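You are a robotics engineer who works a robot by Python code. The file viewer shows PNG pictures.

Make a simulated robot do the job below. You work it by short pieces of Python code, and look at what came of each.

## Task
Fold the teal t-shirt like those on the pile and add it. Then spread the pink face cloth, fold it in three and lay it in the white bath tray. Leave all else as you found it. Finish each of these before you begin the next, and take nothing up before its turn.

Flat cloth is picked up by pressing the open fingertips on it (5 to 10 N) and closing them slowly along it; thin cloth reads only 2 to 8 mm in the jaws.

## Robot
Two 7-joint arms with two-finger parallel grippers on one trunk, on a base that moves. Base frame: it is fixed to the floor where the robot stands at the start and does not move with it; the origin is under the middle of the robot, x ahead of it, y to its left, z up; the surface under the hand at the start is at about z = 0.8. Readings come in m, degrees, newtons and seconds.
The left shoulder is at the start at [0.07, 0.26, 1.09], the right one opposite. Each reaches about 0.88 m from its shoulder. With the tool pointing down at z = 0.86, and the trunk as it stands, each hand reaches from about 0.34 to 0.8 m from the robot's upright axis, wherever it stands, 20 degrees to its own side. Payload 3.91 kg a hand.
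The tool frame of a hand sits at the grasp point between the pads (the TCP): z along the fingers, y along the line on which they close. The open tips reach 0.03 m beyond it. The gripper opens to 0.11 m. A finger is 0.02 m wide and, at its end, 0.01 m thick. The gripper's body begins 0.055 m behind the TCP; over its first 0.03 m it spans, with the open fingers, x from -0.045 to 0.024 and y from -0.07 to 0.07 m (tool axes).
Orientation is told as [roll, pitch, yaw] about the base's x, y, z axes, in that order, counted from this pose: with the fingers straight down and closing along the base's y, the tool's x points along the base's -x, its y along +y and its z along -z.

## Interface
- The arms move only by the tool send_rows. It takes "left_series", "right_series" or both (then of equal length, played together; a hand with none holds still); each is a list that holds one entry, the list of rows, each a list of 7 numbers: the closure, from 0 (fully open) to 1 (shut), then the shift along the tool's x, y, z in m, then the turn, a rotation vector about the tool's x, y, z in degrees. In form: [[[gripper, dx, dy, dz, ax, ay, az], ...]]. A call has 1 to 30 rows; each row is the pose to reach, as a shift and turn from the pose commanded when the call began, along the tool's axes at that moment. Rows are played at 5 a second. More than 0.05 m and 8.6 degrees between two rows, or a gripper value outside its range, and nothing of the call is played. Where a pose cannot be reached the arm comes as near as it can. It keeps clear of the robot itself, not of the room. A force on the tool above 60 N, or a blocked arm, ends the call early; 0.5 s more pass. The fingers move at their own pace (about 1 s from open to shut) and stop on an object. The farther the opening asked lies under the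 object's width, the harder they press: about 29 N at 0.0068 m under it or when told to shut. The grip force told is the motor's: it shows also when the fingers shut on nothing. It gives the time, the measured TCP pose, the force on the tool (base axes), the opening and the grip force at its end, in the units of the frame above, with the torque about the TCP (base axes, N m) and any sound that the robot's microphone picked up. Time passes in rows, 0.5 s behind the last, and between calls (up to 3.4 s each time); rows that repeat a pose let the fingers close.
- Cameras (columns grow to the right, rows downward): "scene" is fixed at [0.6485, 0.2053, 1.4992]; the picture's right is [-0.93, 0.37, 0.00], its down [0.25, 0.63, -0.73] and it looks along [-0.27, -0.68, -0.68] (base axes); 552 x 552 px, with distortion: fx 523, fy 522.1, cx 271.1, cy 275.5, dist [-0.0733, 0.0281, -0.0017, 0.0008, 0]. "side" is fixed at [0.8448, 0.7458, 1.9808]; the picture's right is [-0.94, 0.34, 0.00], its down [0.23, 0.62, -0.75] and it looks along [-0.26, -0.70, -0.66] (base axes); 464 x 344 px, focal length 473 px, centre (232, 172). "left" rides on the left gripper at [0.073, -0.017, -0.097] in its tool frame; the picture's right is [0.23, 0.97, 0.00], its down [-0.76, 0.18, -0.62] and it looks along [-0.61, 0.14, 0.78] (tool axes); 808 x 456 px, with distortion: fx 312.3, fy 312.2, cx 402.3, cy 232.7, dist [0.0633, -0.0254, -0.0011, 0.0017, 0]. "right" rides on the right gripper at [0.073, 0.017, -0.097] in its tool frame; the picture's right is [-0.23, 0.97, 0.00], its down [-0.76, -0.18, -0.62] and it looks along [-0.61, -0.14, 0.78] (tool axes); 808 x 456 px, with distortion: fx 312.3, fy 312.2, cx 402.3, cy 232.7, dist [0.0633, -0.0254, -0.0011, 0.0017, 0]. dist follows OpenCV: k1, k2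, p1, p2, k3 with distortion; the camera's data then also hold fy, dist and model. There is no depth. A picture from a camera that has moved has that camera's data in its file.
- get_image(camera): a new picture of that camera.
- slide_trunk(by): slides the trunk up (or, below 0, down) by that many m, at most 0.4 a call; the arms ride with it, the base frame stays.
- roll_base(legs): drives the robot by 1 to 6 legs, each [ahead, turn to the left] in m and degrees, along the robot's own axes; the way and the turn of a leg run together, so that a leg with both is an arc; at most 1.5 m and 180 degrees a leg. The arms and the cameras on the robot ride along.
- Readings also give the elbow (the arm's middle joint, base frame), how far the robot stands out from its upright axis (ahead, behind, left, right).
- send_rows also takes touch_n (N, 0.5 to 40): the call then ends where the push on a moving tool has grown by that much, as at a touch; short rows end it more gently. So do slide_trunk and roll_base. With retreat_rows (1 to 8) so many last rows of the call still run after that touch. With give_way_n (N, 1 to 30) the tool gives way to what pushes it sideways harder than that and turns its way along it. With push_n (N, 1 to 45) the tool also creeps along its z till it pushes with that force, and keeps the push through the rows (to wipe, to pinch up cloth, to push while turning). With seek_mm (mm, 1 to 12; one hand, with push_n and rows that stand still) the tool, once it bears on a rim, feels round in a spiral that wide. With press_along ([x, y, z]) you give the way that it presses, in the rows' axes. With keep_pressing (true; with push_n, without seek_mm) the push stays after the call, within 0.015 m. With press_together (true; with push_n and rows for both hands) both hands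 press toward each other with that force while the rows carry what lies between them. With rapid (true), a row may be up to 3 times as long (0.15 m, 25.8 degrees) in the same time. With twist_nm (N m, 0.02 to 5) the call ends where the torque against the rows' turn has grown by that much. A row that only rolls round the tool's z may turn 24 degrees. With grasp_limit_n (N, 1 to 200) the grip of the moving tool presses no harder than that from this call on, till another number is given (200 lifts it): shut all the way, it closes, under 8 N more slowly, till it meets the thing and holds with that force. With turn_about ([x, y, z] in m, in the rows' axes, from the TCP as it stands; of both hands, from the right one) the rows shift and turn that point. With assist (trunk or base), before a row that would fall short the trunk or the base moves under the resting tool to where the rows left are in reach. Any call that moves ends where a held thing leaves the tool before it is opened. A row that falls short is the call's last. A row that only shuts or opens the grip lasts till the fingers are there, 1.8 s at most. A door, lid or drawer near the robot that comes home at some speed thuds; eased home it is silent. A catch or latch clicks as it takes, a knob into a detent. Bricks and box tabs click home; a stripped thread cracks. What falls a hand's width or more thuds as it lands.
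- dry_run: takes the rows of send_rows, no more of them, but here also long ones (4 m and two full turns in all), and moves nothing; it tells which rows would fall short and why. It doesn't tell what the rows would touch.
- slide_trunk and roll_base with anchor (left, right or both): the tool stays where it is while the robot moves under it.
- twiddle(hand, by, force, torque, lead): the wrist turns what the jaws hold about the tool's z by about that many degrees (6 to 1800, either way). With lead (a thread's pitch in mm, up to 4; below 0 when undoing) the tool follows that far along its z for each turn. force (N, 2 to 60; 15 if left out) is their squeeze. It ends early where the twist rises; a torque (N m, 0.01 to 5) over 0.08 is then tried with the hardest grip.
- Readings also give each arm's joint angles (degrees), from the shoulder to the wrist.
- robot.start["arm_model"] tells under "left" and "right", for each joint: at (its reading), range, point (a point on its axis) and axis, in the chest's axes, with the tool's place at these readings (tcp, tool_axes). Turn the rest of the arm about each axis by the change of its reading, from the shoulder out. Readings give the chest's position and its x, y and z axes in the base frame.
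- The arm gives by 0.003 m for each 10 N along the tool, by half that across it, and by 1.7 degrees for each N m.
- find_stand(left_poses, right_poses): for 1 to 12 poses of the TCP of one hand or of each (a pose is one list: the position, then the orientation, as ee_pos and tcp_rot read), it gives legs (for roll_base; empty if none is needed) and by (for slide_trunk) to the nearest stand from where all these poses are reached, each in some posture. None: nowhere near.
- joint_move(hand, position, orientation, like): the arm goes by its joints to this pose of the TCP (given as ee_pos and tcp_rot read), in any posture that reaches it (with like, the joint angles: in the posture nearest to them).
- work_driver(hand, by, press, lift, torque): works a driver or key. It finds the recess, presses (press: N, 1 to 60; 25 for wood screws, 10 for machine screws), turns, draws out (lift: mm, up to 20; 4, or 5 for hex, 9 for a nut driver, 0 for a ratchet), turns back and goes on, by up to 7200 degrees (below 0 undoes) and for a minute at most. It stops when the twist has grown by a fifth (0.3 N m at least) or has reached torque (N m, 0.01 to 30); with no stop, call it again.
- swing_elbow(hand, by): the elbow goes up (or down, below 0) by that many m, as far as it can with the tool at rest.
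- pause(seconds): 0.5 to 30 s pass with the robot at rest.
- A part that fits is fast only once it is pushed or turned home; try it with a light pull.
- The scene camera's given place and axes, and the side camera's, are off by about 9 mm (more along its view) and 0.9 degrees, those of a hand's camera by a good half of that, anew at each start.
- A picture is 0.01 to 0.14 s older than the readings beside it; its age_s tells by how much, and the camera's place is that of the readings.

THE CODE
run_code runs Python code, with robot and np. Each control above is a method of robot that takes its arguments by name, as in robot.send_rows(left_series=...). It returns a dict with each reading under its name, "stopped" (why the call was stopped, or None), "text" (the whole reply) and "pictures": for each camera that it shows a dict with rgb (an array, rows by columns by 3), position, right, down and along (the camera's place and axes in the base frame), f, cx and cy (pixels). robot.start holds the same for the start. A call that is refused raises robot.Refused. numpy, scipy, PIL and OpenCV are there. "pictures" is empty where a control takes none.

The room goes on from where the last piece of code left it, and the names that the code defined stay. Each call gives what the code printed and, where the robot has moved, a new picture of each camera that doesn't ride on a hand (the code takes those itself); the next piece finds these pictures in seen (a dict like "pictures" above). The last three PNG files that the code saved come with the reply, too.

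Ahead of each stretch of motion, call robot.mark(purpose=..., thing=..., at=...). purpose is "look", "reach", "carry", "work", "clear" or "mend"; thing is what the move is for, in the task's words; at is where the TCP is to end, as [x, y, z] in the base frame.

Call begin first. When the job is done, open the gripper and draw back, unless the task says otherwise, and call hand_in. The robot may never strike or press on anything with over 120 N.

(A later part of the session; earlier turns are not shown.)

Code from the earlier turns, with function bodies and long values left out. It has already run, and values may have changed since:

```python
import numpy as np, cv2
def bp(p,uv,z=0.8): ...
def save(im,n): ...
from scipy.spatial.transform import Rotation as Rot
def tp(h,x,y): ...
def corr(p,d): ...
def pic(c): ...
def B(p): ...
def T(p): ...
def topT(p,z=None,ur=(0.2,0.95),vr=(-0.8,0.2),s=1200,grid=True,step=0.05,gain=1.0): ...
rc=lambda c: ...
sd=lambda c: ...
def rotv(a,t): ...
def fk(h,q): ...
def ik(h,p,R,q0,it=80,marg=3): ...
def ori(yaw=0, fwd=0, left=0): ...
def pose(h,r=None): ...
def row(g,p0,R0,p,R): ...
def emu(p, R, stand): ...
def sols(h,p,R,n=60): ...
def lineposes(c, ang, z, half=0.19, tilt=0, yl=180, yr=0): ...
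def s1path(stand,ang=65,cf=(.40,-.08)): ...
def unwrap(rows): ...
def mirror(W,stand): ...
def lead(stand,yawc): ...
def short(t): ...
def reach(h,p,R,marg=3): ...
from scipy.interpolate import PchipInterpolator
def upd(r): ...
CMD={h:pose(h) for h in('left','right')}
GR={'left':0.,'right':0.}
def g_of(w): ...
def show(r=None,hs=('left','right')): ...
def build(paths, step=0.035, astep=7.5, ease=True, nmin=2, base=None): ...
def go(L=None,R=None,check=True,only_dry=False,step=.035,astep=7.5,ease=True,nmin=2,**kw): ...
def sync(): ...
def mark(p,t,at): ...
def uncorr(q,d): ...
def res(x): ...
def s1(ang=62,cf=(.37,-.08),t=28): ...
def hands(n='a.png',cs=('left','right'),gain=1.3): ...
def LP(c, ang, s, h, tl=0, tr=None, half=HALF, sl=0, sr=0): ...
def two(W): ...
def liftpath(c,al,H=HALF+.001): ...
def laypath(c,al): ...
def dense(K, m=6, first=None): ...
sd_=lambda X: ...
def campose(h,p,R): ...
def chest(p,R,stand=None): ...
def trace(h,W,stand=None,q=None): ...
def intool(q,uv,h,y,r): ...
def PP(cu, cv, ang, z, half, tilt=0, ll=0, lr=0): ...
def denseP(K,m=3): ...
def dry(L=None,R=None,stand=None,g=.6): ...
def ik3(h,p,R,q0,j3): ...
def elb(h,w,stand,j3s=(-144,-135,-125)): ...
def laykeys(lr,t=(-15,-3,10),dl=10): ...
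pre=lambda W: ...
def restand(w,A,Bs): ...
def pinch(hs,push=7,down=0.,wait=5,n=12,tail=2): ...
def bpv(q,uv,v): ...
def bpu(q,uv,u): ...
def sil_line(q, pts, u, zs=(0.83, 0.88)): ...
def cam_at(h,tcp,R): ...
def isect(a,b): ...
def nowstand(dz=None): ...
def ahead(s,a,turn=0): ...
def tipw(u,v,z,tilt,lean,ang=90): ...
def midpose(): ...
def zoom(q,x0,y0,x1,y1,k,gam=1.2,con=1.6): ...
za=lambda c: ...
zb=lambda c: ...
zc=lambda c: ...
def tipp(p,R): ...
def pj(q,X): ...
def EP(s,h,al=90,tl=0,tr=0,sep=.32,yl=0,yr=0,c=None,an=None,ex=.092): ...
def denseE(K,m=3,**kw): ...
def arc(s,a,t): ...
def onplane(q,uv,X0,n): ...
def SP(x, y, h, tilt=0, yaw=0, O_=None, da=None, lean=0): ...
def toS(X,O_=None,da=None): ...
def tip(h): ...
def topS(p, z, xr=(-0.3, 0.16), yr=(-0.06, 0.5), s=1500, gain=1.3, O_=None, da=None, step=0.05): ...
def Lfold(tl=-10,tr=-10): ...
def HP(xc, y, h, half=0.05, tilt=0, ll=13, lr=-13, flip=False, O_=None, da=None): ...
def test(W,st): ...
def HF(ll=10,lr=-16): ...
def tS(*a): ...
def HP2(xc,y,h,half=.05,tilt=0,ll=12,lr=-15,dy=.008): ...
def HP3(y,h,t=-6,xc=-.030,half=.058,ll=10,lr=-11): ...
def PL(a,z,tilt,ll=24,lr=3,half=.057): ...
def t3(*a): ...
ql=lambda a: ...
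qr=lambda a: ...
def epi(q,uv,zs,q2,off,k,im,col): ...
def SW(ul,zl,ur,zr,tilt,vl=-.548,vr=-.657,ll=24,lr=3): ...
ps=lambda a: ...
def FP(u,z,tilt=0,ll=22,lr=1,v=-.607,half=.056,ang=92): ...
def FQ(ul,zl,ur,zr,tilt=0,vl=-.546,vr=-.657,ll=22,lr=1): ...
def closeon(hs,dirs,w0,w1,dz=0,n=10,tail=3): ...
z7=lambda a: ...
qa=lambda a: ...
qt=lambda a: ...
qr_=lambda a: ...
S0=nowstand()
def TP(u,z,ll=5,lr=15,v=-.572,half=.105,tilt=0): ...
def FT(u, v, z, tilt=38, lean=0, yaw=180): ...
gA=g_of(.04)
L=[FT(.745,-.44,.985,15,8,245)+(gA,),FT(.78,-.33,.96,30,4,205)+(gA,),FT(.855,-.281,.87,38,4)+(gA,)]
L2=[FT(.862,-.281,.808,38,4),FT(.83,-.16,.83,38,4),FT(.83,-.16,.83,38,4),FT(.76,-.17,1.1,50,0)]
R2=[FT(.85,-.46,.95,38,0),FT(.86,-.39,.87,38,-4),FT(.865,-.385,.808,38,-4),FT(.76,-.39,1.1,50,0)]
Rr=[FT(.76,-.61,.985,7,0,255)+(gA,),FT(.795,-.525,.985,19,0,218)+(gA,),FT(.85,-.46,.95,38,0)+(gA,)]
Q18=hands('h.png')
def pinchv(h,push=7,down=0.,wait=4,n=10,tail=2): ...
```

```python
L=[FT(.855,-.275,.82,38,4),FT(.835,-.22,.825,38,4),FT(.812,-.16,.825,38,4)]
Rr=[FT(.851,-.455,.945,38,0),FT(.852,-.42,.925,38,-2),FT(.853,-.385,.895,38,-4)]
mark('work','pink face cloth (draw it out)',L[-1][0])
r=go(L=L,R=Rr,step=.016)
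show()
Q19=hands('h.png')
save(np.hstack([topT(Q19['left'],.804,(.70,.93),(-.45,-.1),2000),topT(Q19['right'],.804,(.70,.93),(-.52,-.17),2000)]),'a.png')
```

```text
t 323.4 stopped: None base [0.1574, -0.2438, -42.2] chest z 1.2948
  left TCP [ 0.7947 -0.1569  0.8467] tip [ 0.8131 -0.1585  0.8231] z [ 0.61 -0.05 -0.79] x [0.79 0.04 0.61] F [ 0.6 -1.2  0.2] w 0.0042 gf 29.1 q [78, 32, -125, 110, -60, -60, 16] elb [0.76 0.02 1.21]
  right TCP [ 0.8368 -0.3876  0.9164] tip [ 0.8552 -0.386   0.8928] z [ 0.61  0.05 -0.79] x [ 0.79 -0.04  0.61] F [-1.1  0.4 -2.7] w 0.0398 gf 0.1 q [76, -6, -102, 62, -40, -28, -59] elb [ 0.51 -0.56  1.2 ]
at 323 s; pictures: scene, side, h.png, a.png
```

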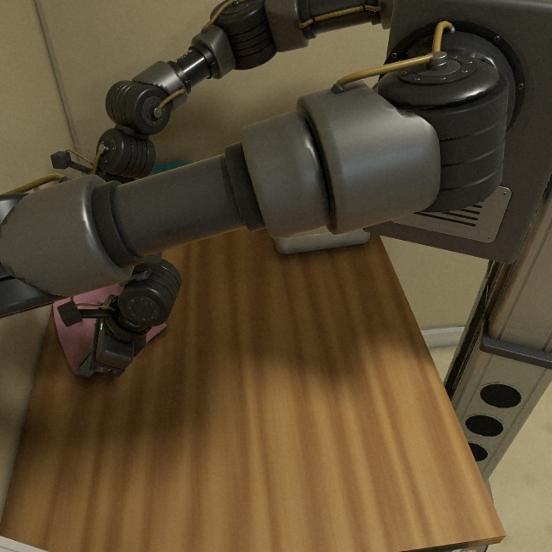

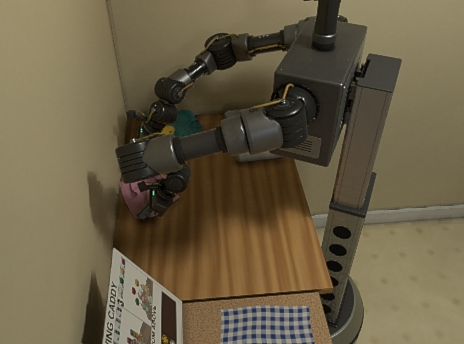

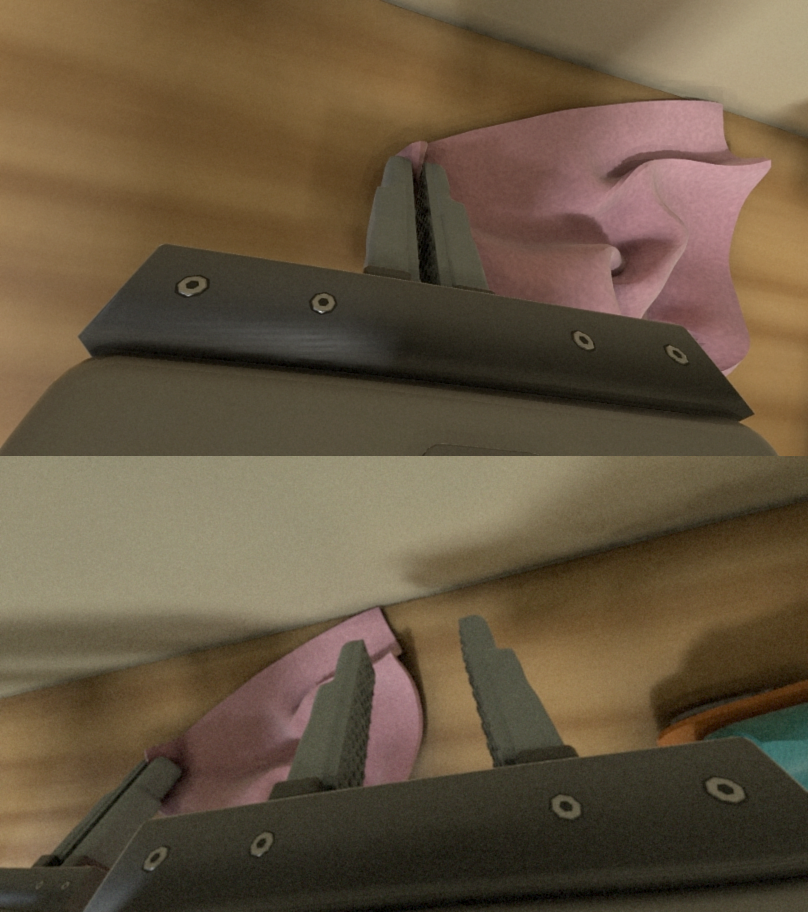

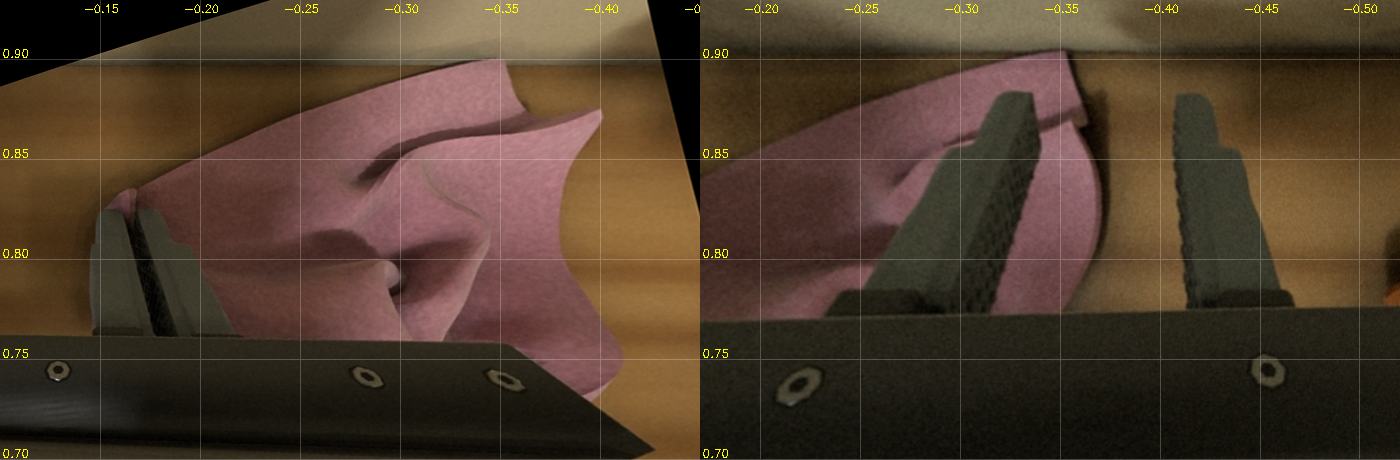

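```python
print('pleat',t3((Q19['left'],(770,162)),(Q19['right'],(388,196))),'B',t3((Q19['left'],(722,103)),(Q19['right'],(380,152))))
Rr=[FT(.876,-.36,.868,43,-4,185),FT(.883,-.344,.838,44,-4,188),FT(.882,-.343,.817,44,-4,188)]
mark('reach','pink face cloth (far right corner)',Rr[-1][0])
r=go(R=Rr,step=.013)
show(hs=('right',))
Q20=hands('h.png')
```

```text
pleat (array([ 0.864, -0.36 ,  0.828]), array([0.0029, 0.0029])) B (array([ 0.903, -0.354,  0.803]), array([0.0007, 0.0007]))
t 325.8 stopped: None base [0.1574, -0.2438, -42.2] chest z 1.2948
  right TCP [ 0.8633 -0.3481  0.8372] tip [ 0.8837 -0.3437  0.8157] z [ 0.68  0.15 -0.72] x [0.72 0.05 0.69] F [-0.7  0.2 -2.1] w 0.0398 gf 0.1 q [66, -15, -111, 40, -20, -16, -74] elb [ 0.5  -0.49  1.14]
at 326 s; pictures: scene, side, h.png
```

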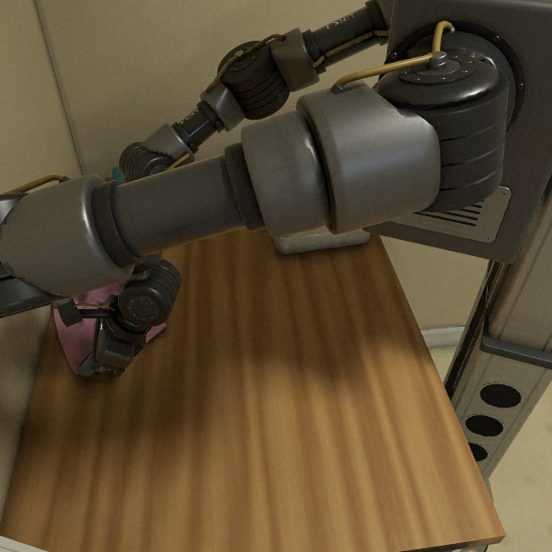

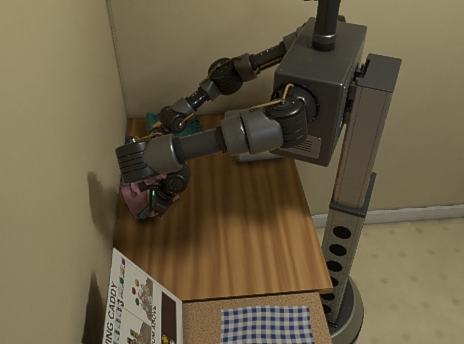

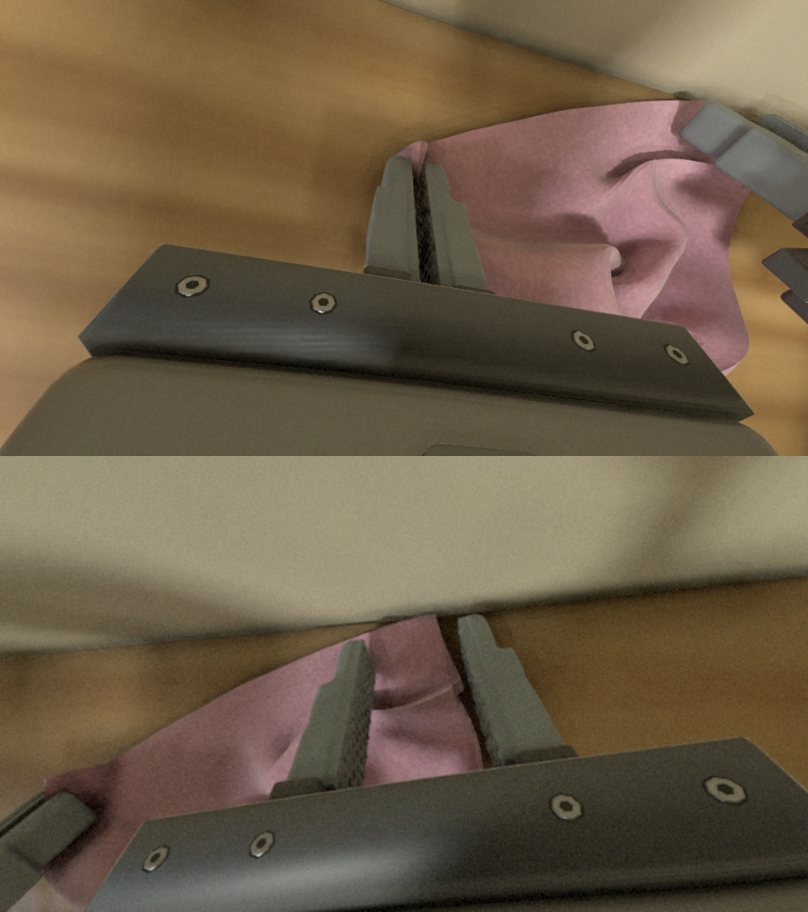

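```python
r=pinchv('right',7,down=.005)
show()
Q20=hands('h.png')
```

```text
t 331.2 stopped: None base [0.1574, -0.2438, -42.2] chest z 1.2949
  left TCP [ 0.7939 -0.158   0.8479] tip [ 0.8123 -0.1598  0.8243] z [ 0.62 -0.06 -0.79] x [0.79 0.04 0.61] F [ 2.  -4.1 -0.1] w 0.0042 gf 29.0 q [78, 32, -125, 110, -60, -61, 16] elb [0.76 0.02 1.21]
  right TCP [ 0.8629 -0.3438  0.8298] tip [ 0.8835 -0.339   0.8085] z [ 0.69  0.16 -0.71] x [0.71 0.04 0.7 ] F [-0.5  4.7  7.4] w 0.0048 gf 29.0 q [64, -16, -111, 37, -18, -15, -75] elb [ 0.5  -0.49  1.13]
at 331 s; pictures: scene, side, h.png
```

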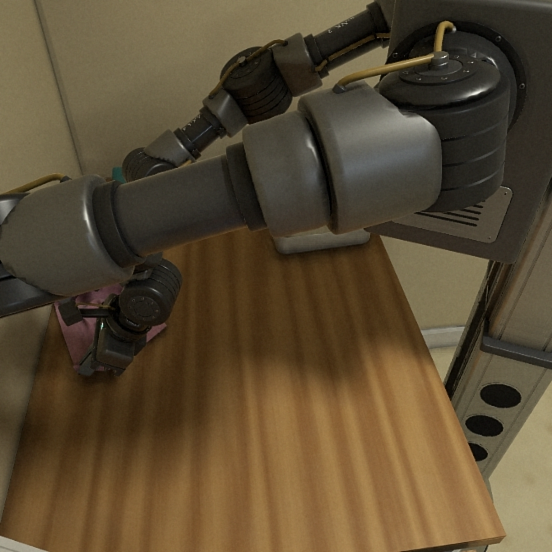

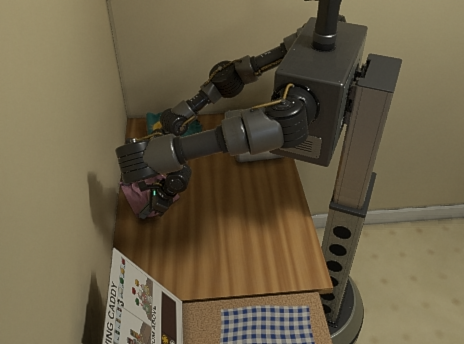

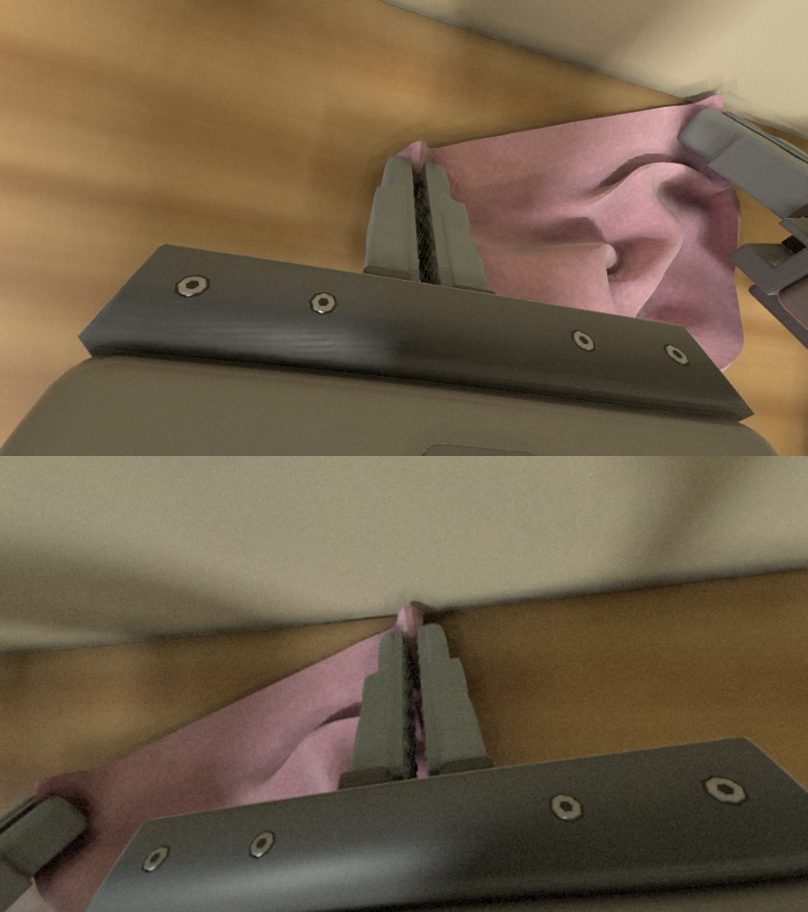

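```python
def CP(cu,cv,ang,z,half,tilt,ll=0,lr=0):
    # two fingertips on a line at angle ang, closing along that line; tilt toward the line's right-hand normal
    d=np.array([np.cos(np.radians(ang)),np.sin(np.radians(ang))])
    return [FT(cu+half*d[0],cv+half*d[1],z,tilt,ll,90+ang),FT(cu-half*d[0],cv-half*d[1],z,tilt,lr,90+ang)]
def denseC(K,m=3):
    K=np.array(K,float);w=np.array([1,1,.002,1,1,.002,.002,.002])[:K.shape[1]]
    s=np.r_[0,np.cumsum(np.linalg.norm(np.diff(K,axis=0)*w,axis=1))]
    return [CP(*y) for y in PchipInterpolator(s,K,axis=0)(np.linspace(0,s[-1],m*(len(K)-1)+1)[1:])]
m=midpose();print(np.round(m,3))
w0=[FT(.806,-.163,.85,38,4,184),FT(.868,-.339,.845,43,-4,190)]
K=[(.837,-.251,109.4,.848,.0935,40,4,-4),(.80,-.262,100,.94,.094,36,4,-4),(.755,-.28,88,1.04,.094,32,4,-4),(.72,-.30,78,1.11,.094,28,4,-4)]
W=[w0]+denseC(K,2)[1:]
print(test(W,None),[elb('right',w[1],nowstand(),(-125,-100)) for w in W[-2:]])
mark('work','pink face cloth (spread it)',W[-1][0][0])
r=go(**two(W),step=.022,astep=5)
show()
if r is not None:
    r=upd(robot.roll_base(legs=[[-.215,27]]));sync();print(np.round(nowstand(),3));show()
Q21=hands('h.png')
```

```text
[ 8.48000e-01 -2.50000e-01  1.11785e+02  8.17000e-01  9.70000e-02]
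every row is in reach [[-0.538, -0.597], [-0.528, -0.594]]
t 335.5 stopped: None base [0.1574, -0.2438, -42.2] chest z 1.2938
  left TCP [ 0.728  -0.2039  1.1354] tip [ 0.7412 -0.2085  1.1089] z [ 0.44 -0.15 -0.88] x [ 0.87 -0.16  0.46] F [ 0.4 -1.2 -0.1] w 0.0042 gf 28.5 q [128, 26, -122, 140, -68, -13, 33] elb [0.72 0.   1.5 ]
  right TCP [ 0.6899 -0.3908  1.1346] tip [ 0.7037 -0.3922  1.108 ] z [ 0.46 -0.05 -0.89] x [ 0.86 -0.21  0.46] F [-1.2  0.5 -3. ] w 0.0044 gf 29.0 q [112, 0, -102, 105, -70, -9, 2] elb [ 0.49 -0.59  1.43]
[ 0.007 -0.143 -0.3    0.204]
t 338.0 stopped: None base [-0.0276, -0.1424, -15.4] chest z 1.2938
  left TCP [0.4699 0.0807 1.1357] tip [0.4838 0.0825 1.1092] z [ 0.46  0.06 -0.88] x [0.85 0.26 0.46] F [ 0.7 -0.4  0. ] w 0.0042 gf 29.1 q [128, 27, -122, 140, -68, -13, 33] elb [0.37 0.26 1.5 ]
  right TCP [ 0.5203 -0.1028  1.1354] tip [ 0.5335 -0.0979  1.1089] z [ 0.44  0.16 -0.88] x [0.86 0.2  0.46] F [-1.2  0.2 -3. ] w 0.0042 gf 29.0 q [112, -1, -102, 105, -71, -9, 3] elb [ 0.43 -0.37  1.43]
at 339 s; pictures: scene, side, h.png
```

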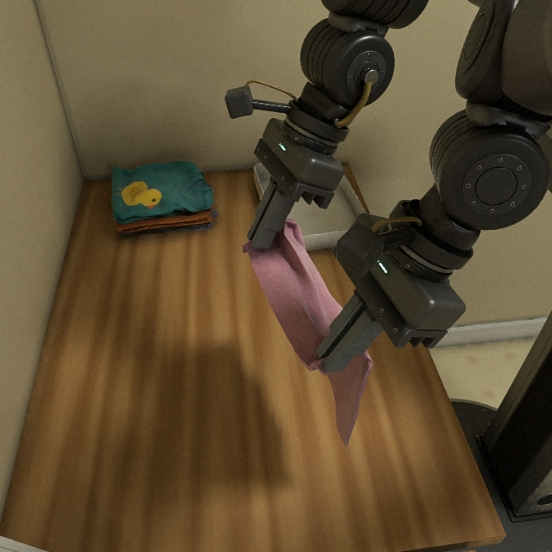

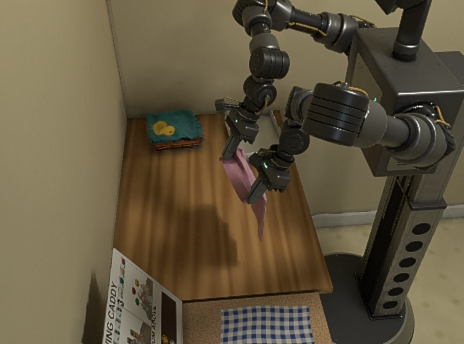

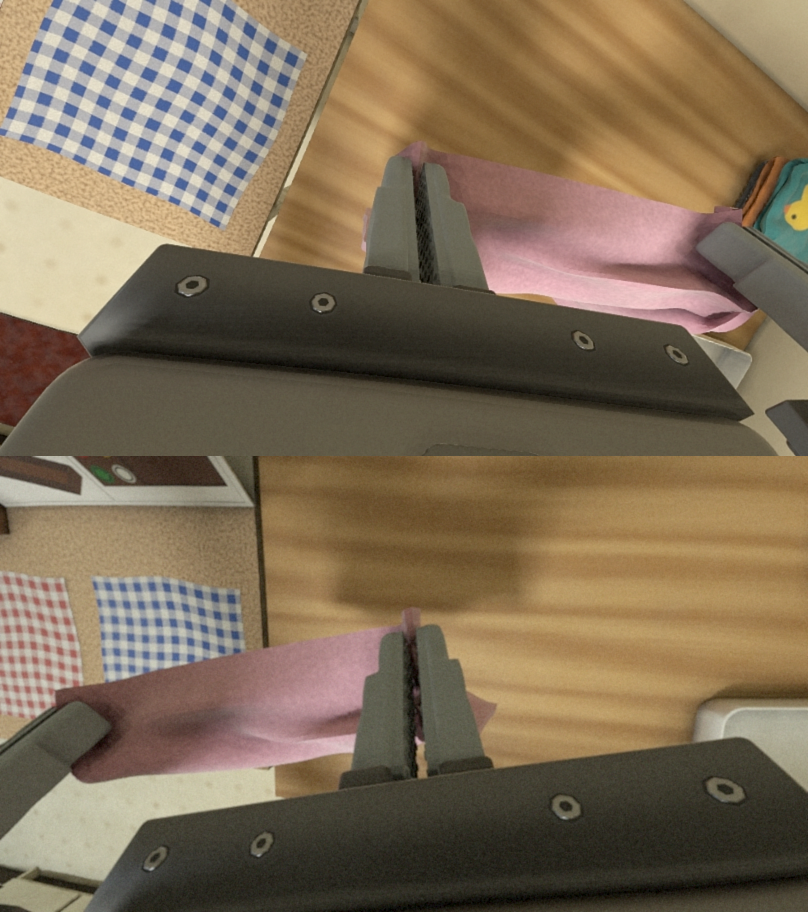

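```python
p=pic('scene');s=pic('side')
save(np.hstack([zoom(p,230,200,390,460,3.5,con=1.6),zoom(s,210,135,290,255,910/120,con=1.6)[:910]]),'a.png')
print('C',t3((p,(346,446)),(s,(261,241))))
for z in(.88,.9,.92,.94,.96): X=T(bp(Q21['right'],(497,248),z))[0];print(X.round(3),pj(p,X).round(0),pj(s,X).round(0))
save(np.hstack([zoom(Q21['right'],360,130,520,320,4,con=1.8),zoom(Q21['left'],620,170,800,360,4,con=1.8)]),'b.png')
```

```text
C (array([0.45 , 0.076, 0.931]), array([0.0004, 0.0004]))
[ 0.458 -0.172  0.88 ] [304. 320.] [247. 193.]
[ 0.463 -0.169  0.9  ] [302. 313.] [246. 190.]
[ 0.468 -0.166  0.92 ] [299. 306.] [245. 186.]
[ 0.473 -0.163  0.94 ] [297. 298.] [244. 182.]
[ 0.478 -0.16   0.96 ] [294. 291.] [242. 179.]
at 341 s; pictures: a.png, b.png
```

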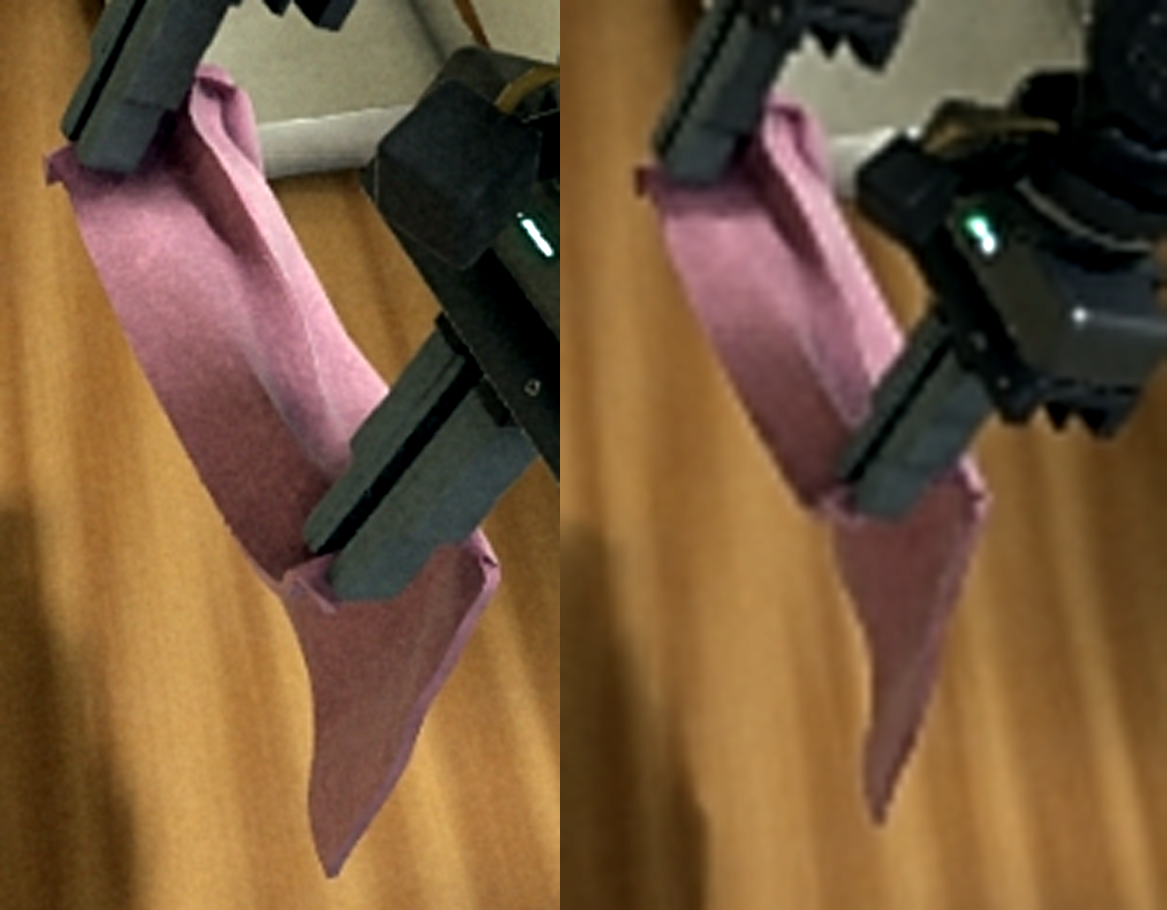

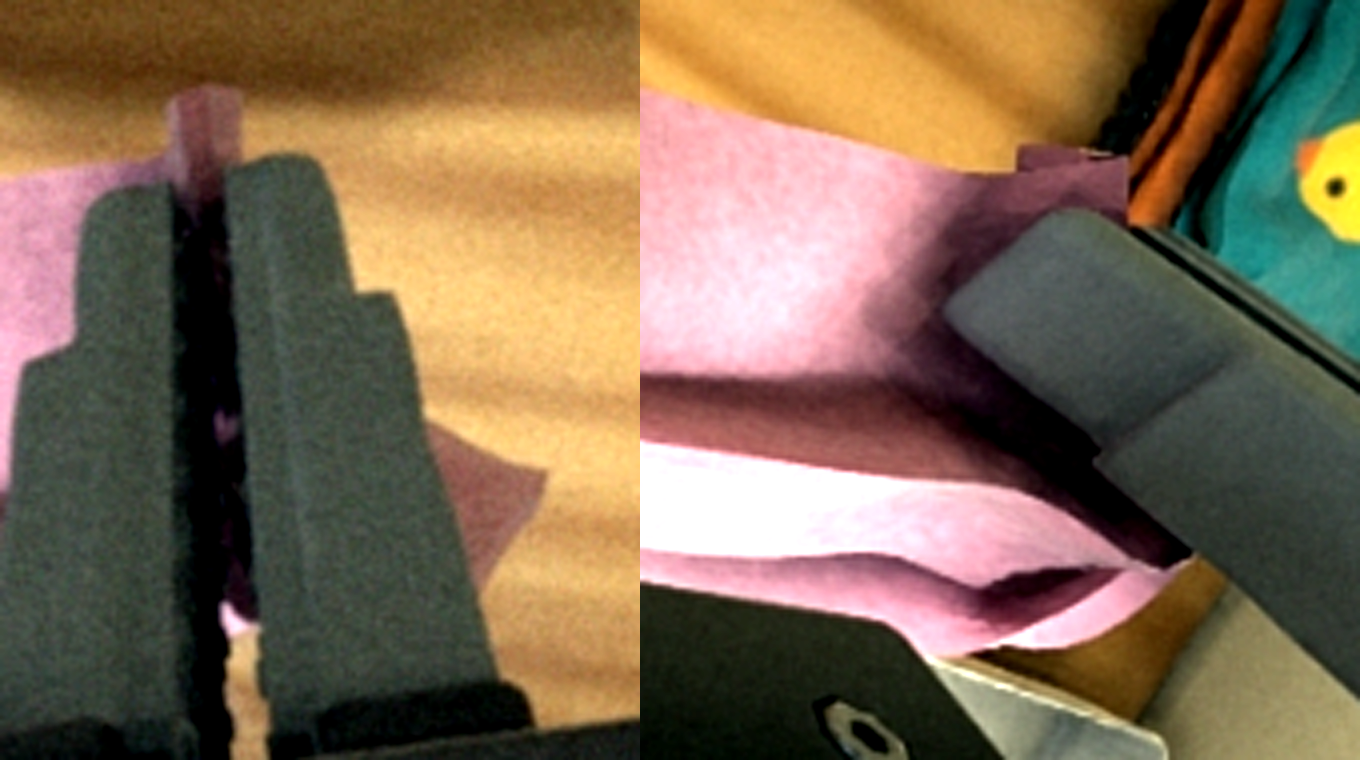

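```python
m=midpose();print(np.round(m,3))
K=[(m[0],m[1],m[2],m[3],.094,28,4,-4),(.44,-.085,96,1.06,.094,20,4,-4),(.385,-.128,90,.995,.094,15,4,-4),(.392,-.13,90,.962,.094,15,4,-4),(.445,-.13,90,.92,.094,20,4,-4),(.525,-.13,90,.858,.094,26,4,-4),(.585,-.13,90,.82,.094,28,4,-4),(.60,-.13,90,.815,.094,28,4,-4)]
W=denseC(K,2)
mark('work','pink face cloth (spread it)',W[-1][0][0])
r=go(**two(W),step=.02,astep=5)
if r is not None:
    mark('clear','pink face cloth',CP(.58,-.13,90,.88,.11,15)[0][0])
    g3=g_of(.034)
    w1=CP(.60,-.13,90,.819,.108,27,4,-4);w2=CP(.595,-.13,90,.85,.112,22,2,-2);w3=CP(.57,-.13,90,.89,.112,14,0,0)
    r=go(L=[w1[0]+(g3,)],R=[w1[1]+(g3,)],nmin=5,ease=False)
    r=go(**two([w2,w3]),step=.022)
show()
Q22=hands('h.png')
p=pic('scene');s=pic('side');save(np.hstack([topT(p,.804,(.3,.7),(-.34,.06),1800),topT(s,.804,(.3,.7),(-.34,.06),1800)]),'a.png')
```

```text
[ 5.09000e-01 -8.00000e-03  1.05377e+02  1.10900e+00  9.40000e-02]
t 351.1 stopped: None base [-0.0274, -0.1424, -15.4] chest z 1.2924
  left TCP [ 0.5641 -0.0184  0.9189] tip [ 0.5713 -0.0184  0.8898] z [ 0.24 -0.   -0.97] x [ 0.97 -0.    0.24] F [ 1.  -0.5  0. ] w 0.0338 gf 0.1 q [92, 14, -119, 95, -59, -14, -10] elb [0.45 0.18 1.29]
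  right TCP [ 0.564  -0.2433  0.9187] tip [ 0.5713 -0.2432  0.8896] z [ 0.24  0.   -0.97] x [ 0.97 -0.    0.24] F [-1.6 -1.  -3.1] w 0.0336 gf 0.0 q [91, 10, -117, 92, -61, -14, -9] elb [ 0.45 -0.45  1.28]
at 351 s; pictures: scene, side, h.png, a.png
```

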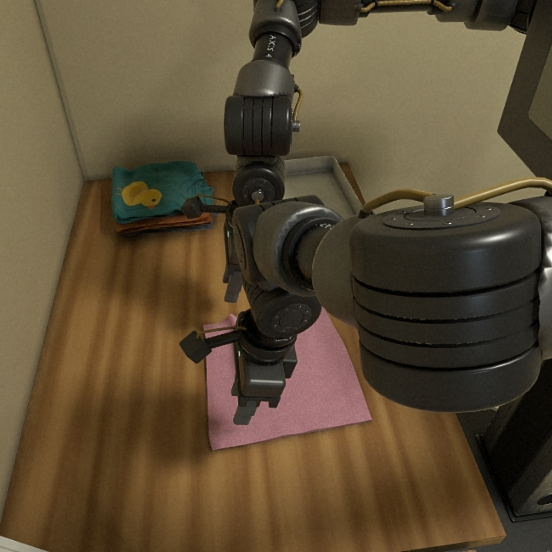

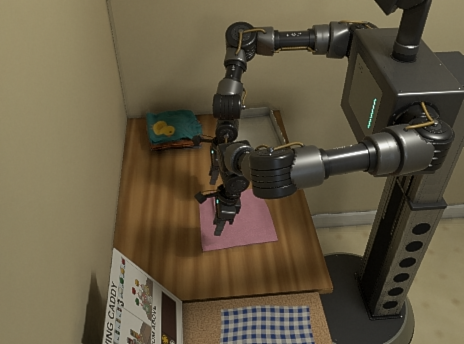

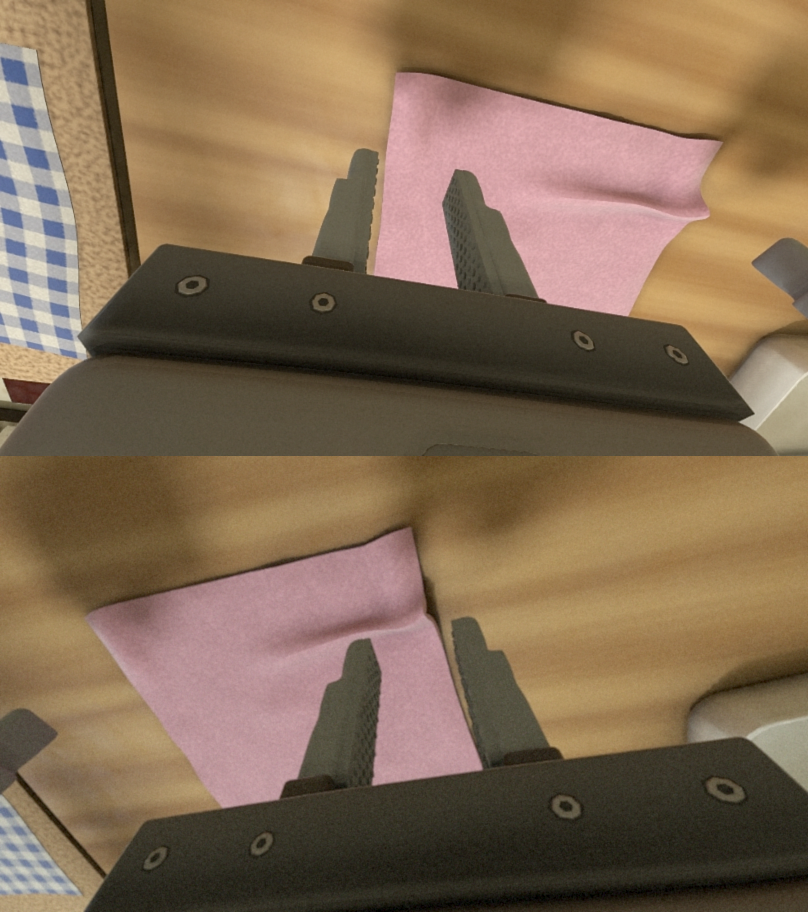

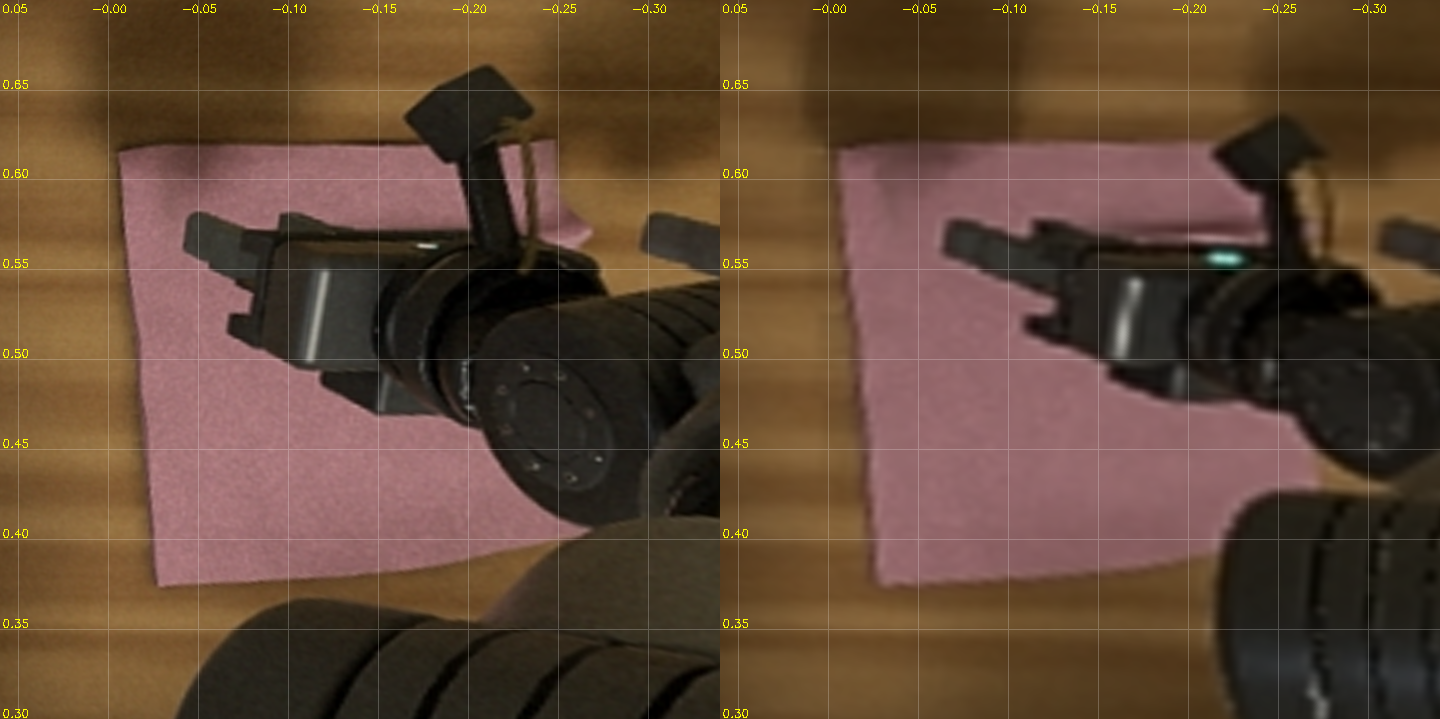

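```python
gP=g_of(.04)
mark('work','pink face cloth (smooth it)',FT(.63,-.226,.804,0)[0])
r=go(L=[FT(.52,-.025,.895,8,0,205)+(gP,),FT(.45,-.035,.885,2,0,235)+(gP,)],R=[FT(.598,-.23,.85,6,0,180)+(g_of(.022),),FT(.603,-.226,.809,0,0,180)+(g_of(.018),)],step=.02)
P,R=CMD['right'];dl=R.T@np.array([.026,.002,0]);g=GR['right']
rows=[[g,0,0,.002,0,0,0]]+[[g,0,0,.004,0,0,0]]*2+[[g,float(dl[0]*f),float(dl[1]*f),.004,0,0,0] for f in(.15,.4,.7,.92,1)]
r=upd(robot.send_rows(right_series=[rows],push_n=2.5));CMD['right']=pose('right');show(hs=('right',))
mark('reach','pink face cloth (near corners)',FT(.41,-.25,.85,0,0,95)[0])
P=tip('right')
r=go(L=[FT(.445,-.036,.885,2,0,238),FT(.42,-.042,.875,0,0,258),FT(.388,-.047,.85,0,0,275)],R=[FT(P[0],P[1],.835,0,0,180),FT(.53,-.24,.875,0,0,140)+(gP,),FT(.415,-.25,.85,0,0,97)+(gP,)],step=.03)
show()
Q23=hands('h.png')
p=pic('scene');s=pic('side');save(np.hstack([topT(p,.804,(.3,.7),(-.34,.06),1800),topT(s,.804,(.3,.7),(-.34,.06),1800)]),'a.png')
save(np.hstack([topT(Q23['left'],.804,(.3,.7),(-.34,.06),1800),topT(Q23['right'],.804,(.3,.7),(-.34,.06),1800)]),'b.png')
```

```text
t 355.6 stopped: None base [-0.0274, -0.1424, -15.4] chest z 1.294
  right TCP [ 0.6293 -0.2242  0.8337] tip [ 0.6293 -0.224   0.8037] z [-0.    0.01 -1.  ] x [ 1. -0. -0.] F [-3.7 -1.2  3.2] w 0.0186 gf 0.1 q [79, -8, -127, 38, -58, 19, -36] elb [ 0.44 -0.33  1.2 ]
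t 359.9 stopped: None base [-0.0274, -0.1424, -15.4] chest z 1.2942
  left TCP [ 0.3892 -0.0472  0.8798] tip [ 0.3892 -0.0472  0.8498] z [-0.  0. -1.] x [-0.09  1.    0.  ] F [ 0.9 -0.3 -0.1] w 0.0398 gf 0.1 q [81, 12, -113, 114, -71, -18, 107] elb [0.45 0.16 1.23]
  right TCP [ 0.4158 -0.2502  0.8774] tip [ 0.416  -0.2504  0.8474] z [ 0.   -0.01 -1.  ] x [ 0.12 -0.99  0.01] F [-1.2 -0.2 -1.9] w 0.0396 gf 0.2 q [82, 13, -112, 110, -70, -16, 88] elb [ 0.45 -0.46  1.23]
at 360 s; pictures: scene, side, h.png, a.png, b.png
```

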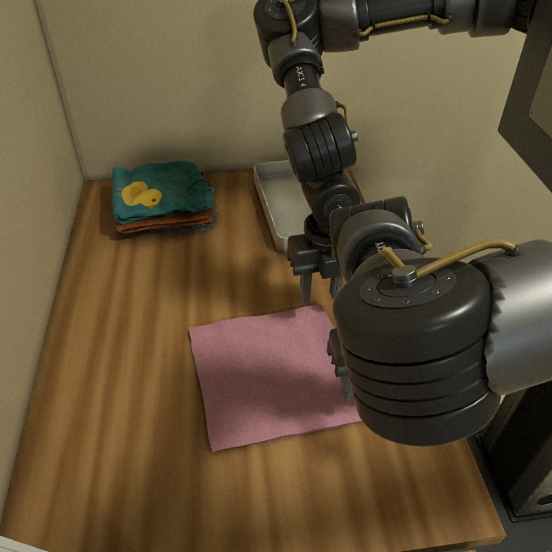

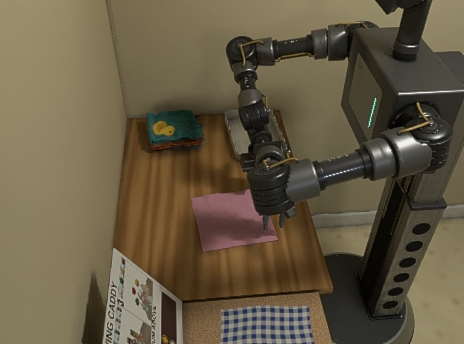

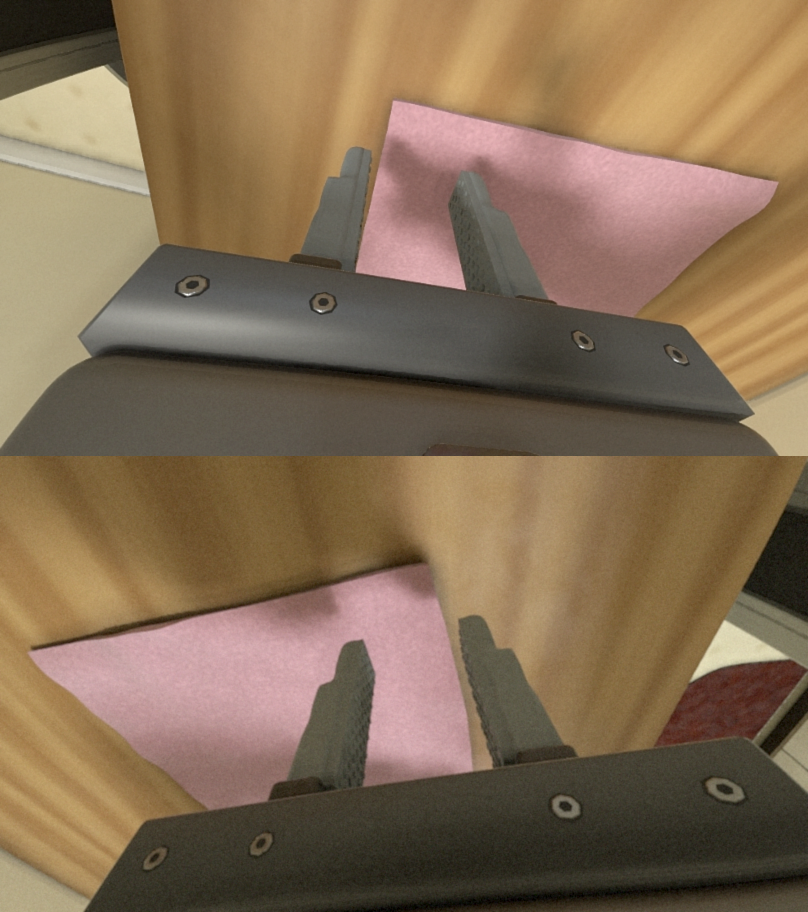

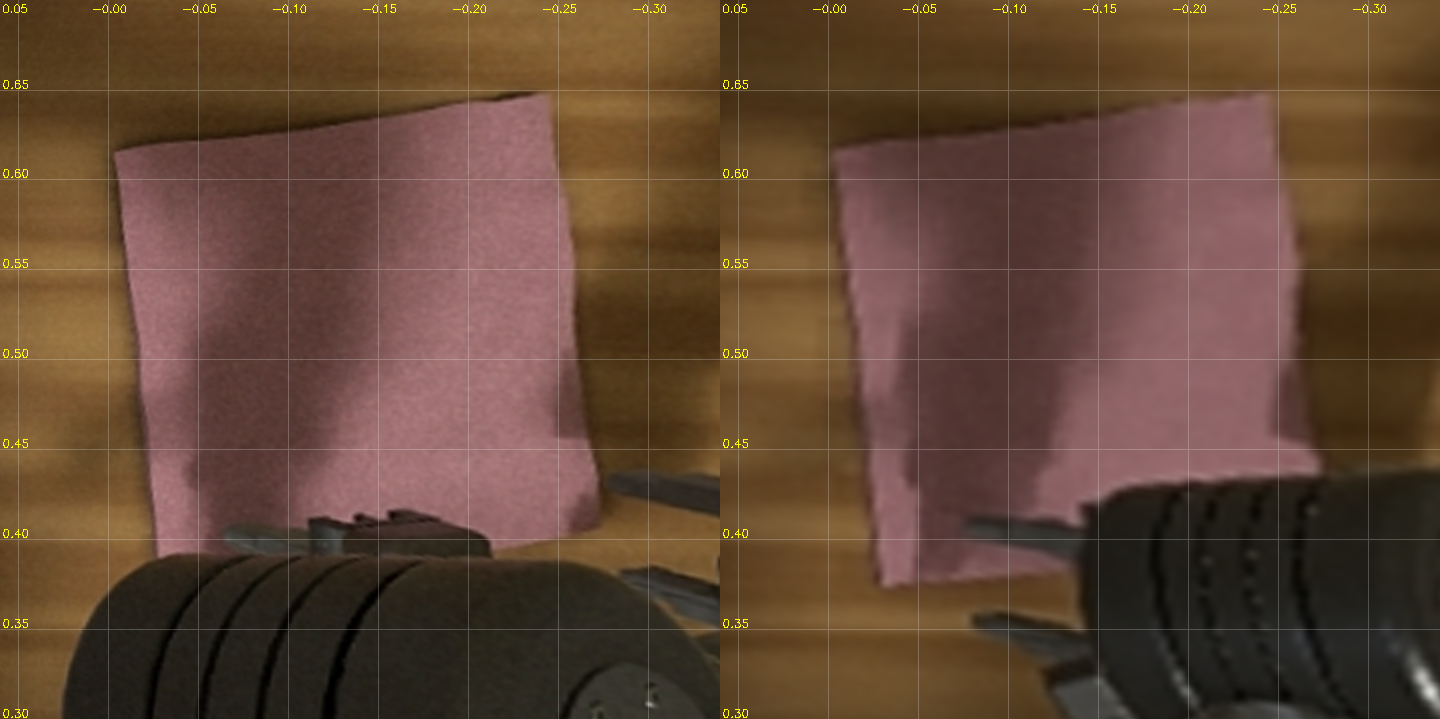

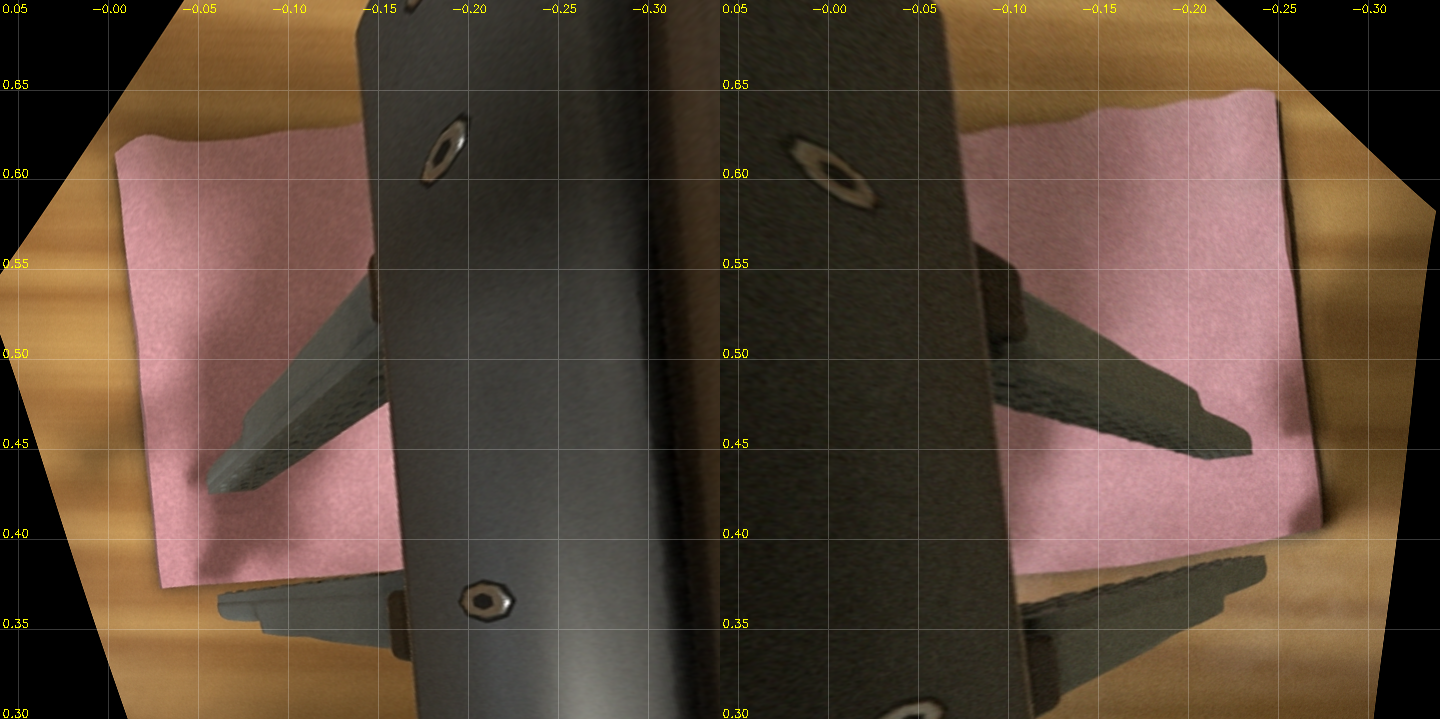

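```python
CN=np.array([.389,-.152]);CA=7.0
def KP_(x,h,tilt=0,half=.10,yl=270,yr=90,y0=0,dx=0,CN_=None,ca=None):
    CN_=CN if CN_ is None else CN_; ca=CA if ca is None else ca
    Rz=Rot.from_euler('z',ca,degrees=True).as_matrix();o=[]
    for sg,yw in((1,yl),(-1,yr)):
        o.append(tipp(np.array([CN_[0],CN_[1],.8])+Rz@np.array([x+sg*dx,y0+sg*half,h]),Rz@ori(yw,tilt,0)))
    return o
def toC(X):
    a=np.radians(CA);d=np.asarray(X)[:2]-CN;return np.array([d[0]*np.cos(a)+d[1]*np.sin(a),-d[0]*np.sin(a)+d[1]*np.cos(a)]).round(4)
WF=[KP_(.02,.018),KP_(.04,.04,-8),KP_(.066,.05,-18),KP_(.09,.035,-30),KP_(.106,.018,-38),KP_(.13,.04,-35)]
print(test(WF,None))
w=KP_(.012,.011,-3);gP=g_of(.036)
mark('reach','pink face cloth (near corners)',w[0][0])
r=go(L=[w[0]+(gP,)],R=[w[1]+(gP,)],step=.016,nmin=3)
r=pinch(['left','right'],7,down=.005,wait=4,n=9)
show()
Q24=hands('h.png')
p=pic('scene');save(topT(p,.804,(.3,.7),(-.34,.06),1800),'a.png')
```

```text
right hand would fall short: row 5, 6 (row 5: joint 3 at its end ; short by 0.02 m and 6.0 degrees; another posture of the arm reaches the last pose; )
t 366.5 stopped: None base [-0.0274, -0.1424, -15.4] chest z 1.2934
  left TCP [ 0.3904 -0.0514  0.8341] tip [ 0.3889 -0.0515  0.8041] z [-0.05 -0.   -1.  ] x [-0.12  0.99  0.  ] F [ 2.6 -0.4  5.1] w 0.0042 gf 28.4 q [76, 11, -114, 106, -67, -17, 100] elb [0.44 0.16 1.19]
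  right TCP [ 0.4155 -0.2499  0.8335] tip [ 0.4141 -0.2501  0.8035] z [-0.05 -0.01 -1.  ] x [ 0.12 -0.99  0.  ] F [ 0.4 -0.4  8.5] w 0.0046 gf 20.7 q [77, 13, -114, 102, -67, -15, 81] elb [ 0.44 -0.46  1.19]
at 366 s; pictures: scene, side, h.png, a.png
```

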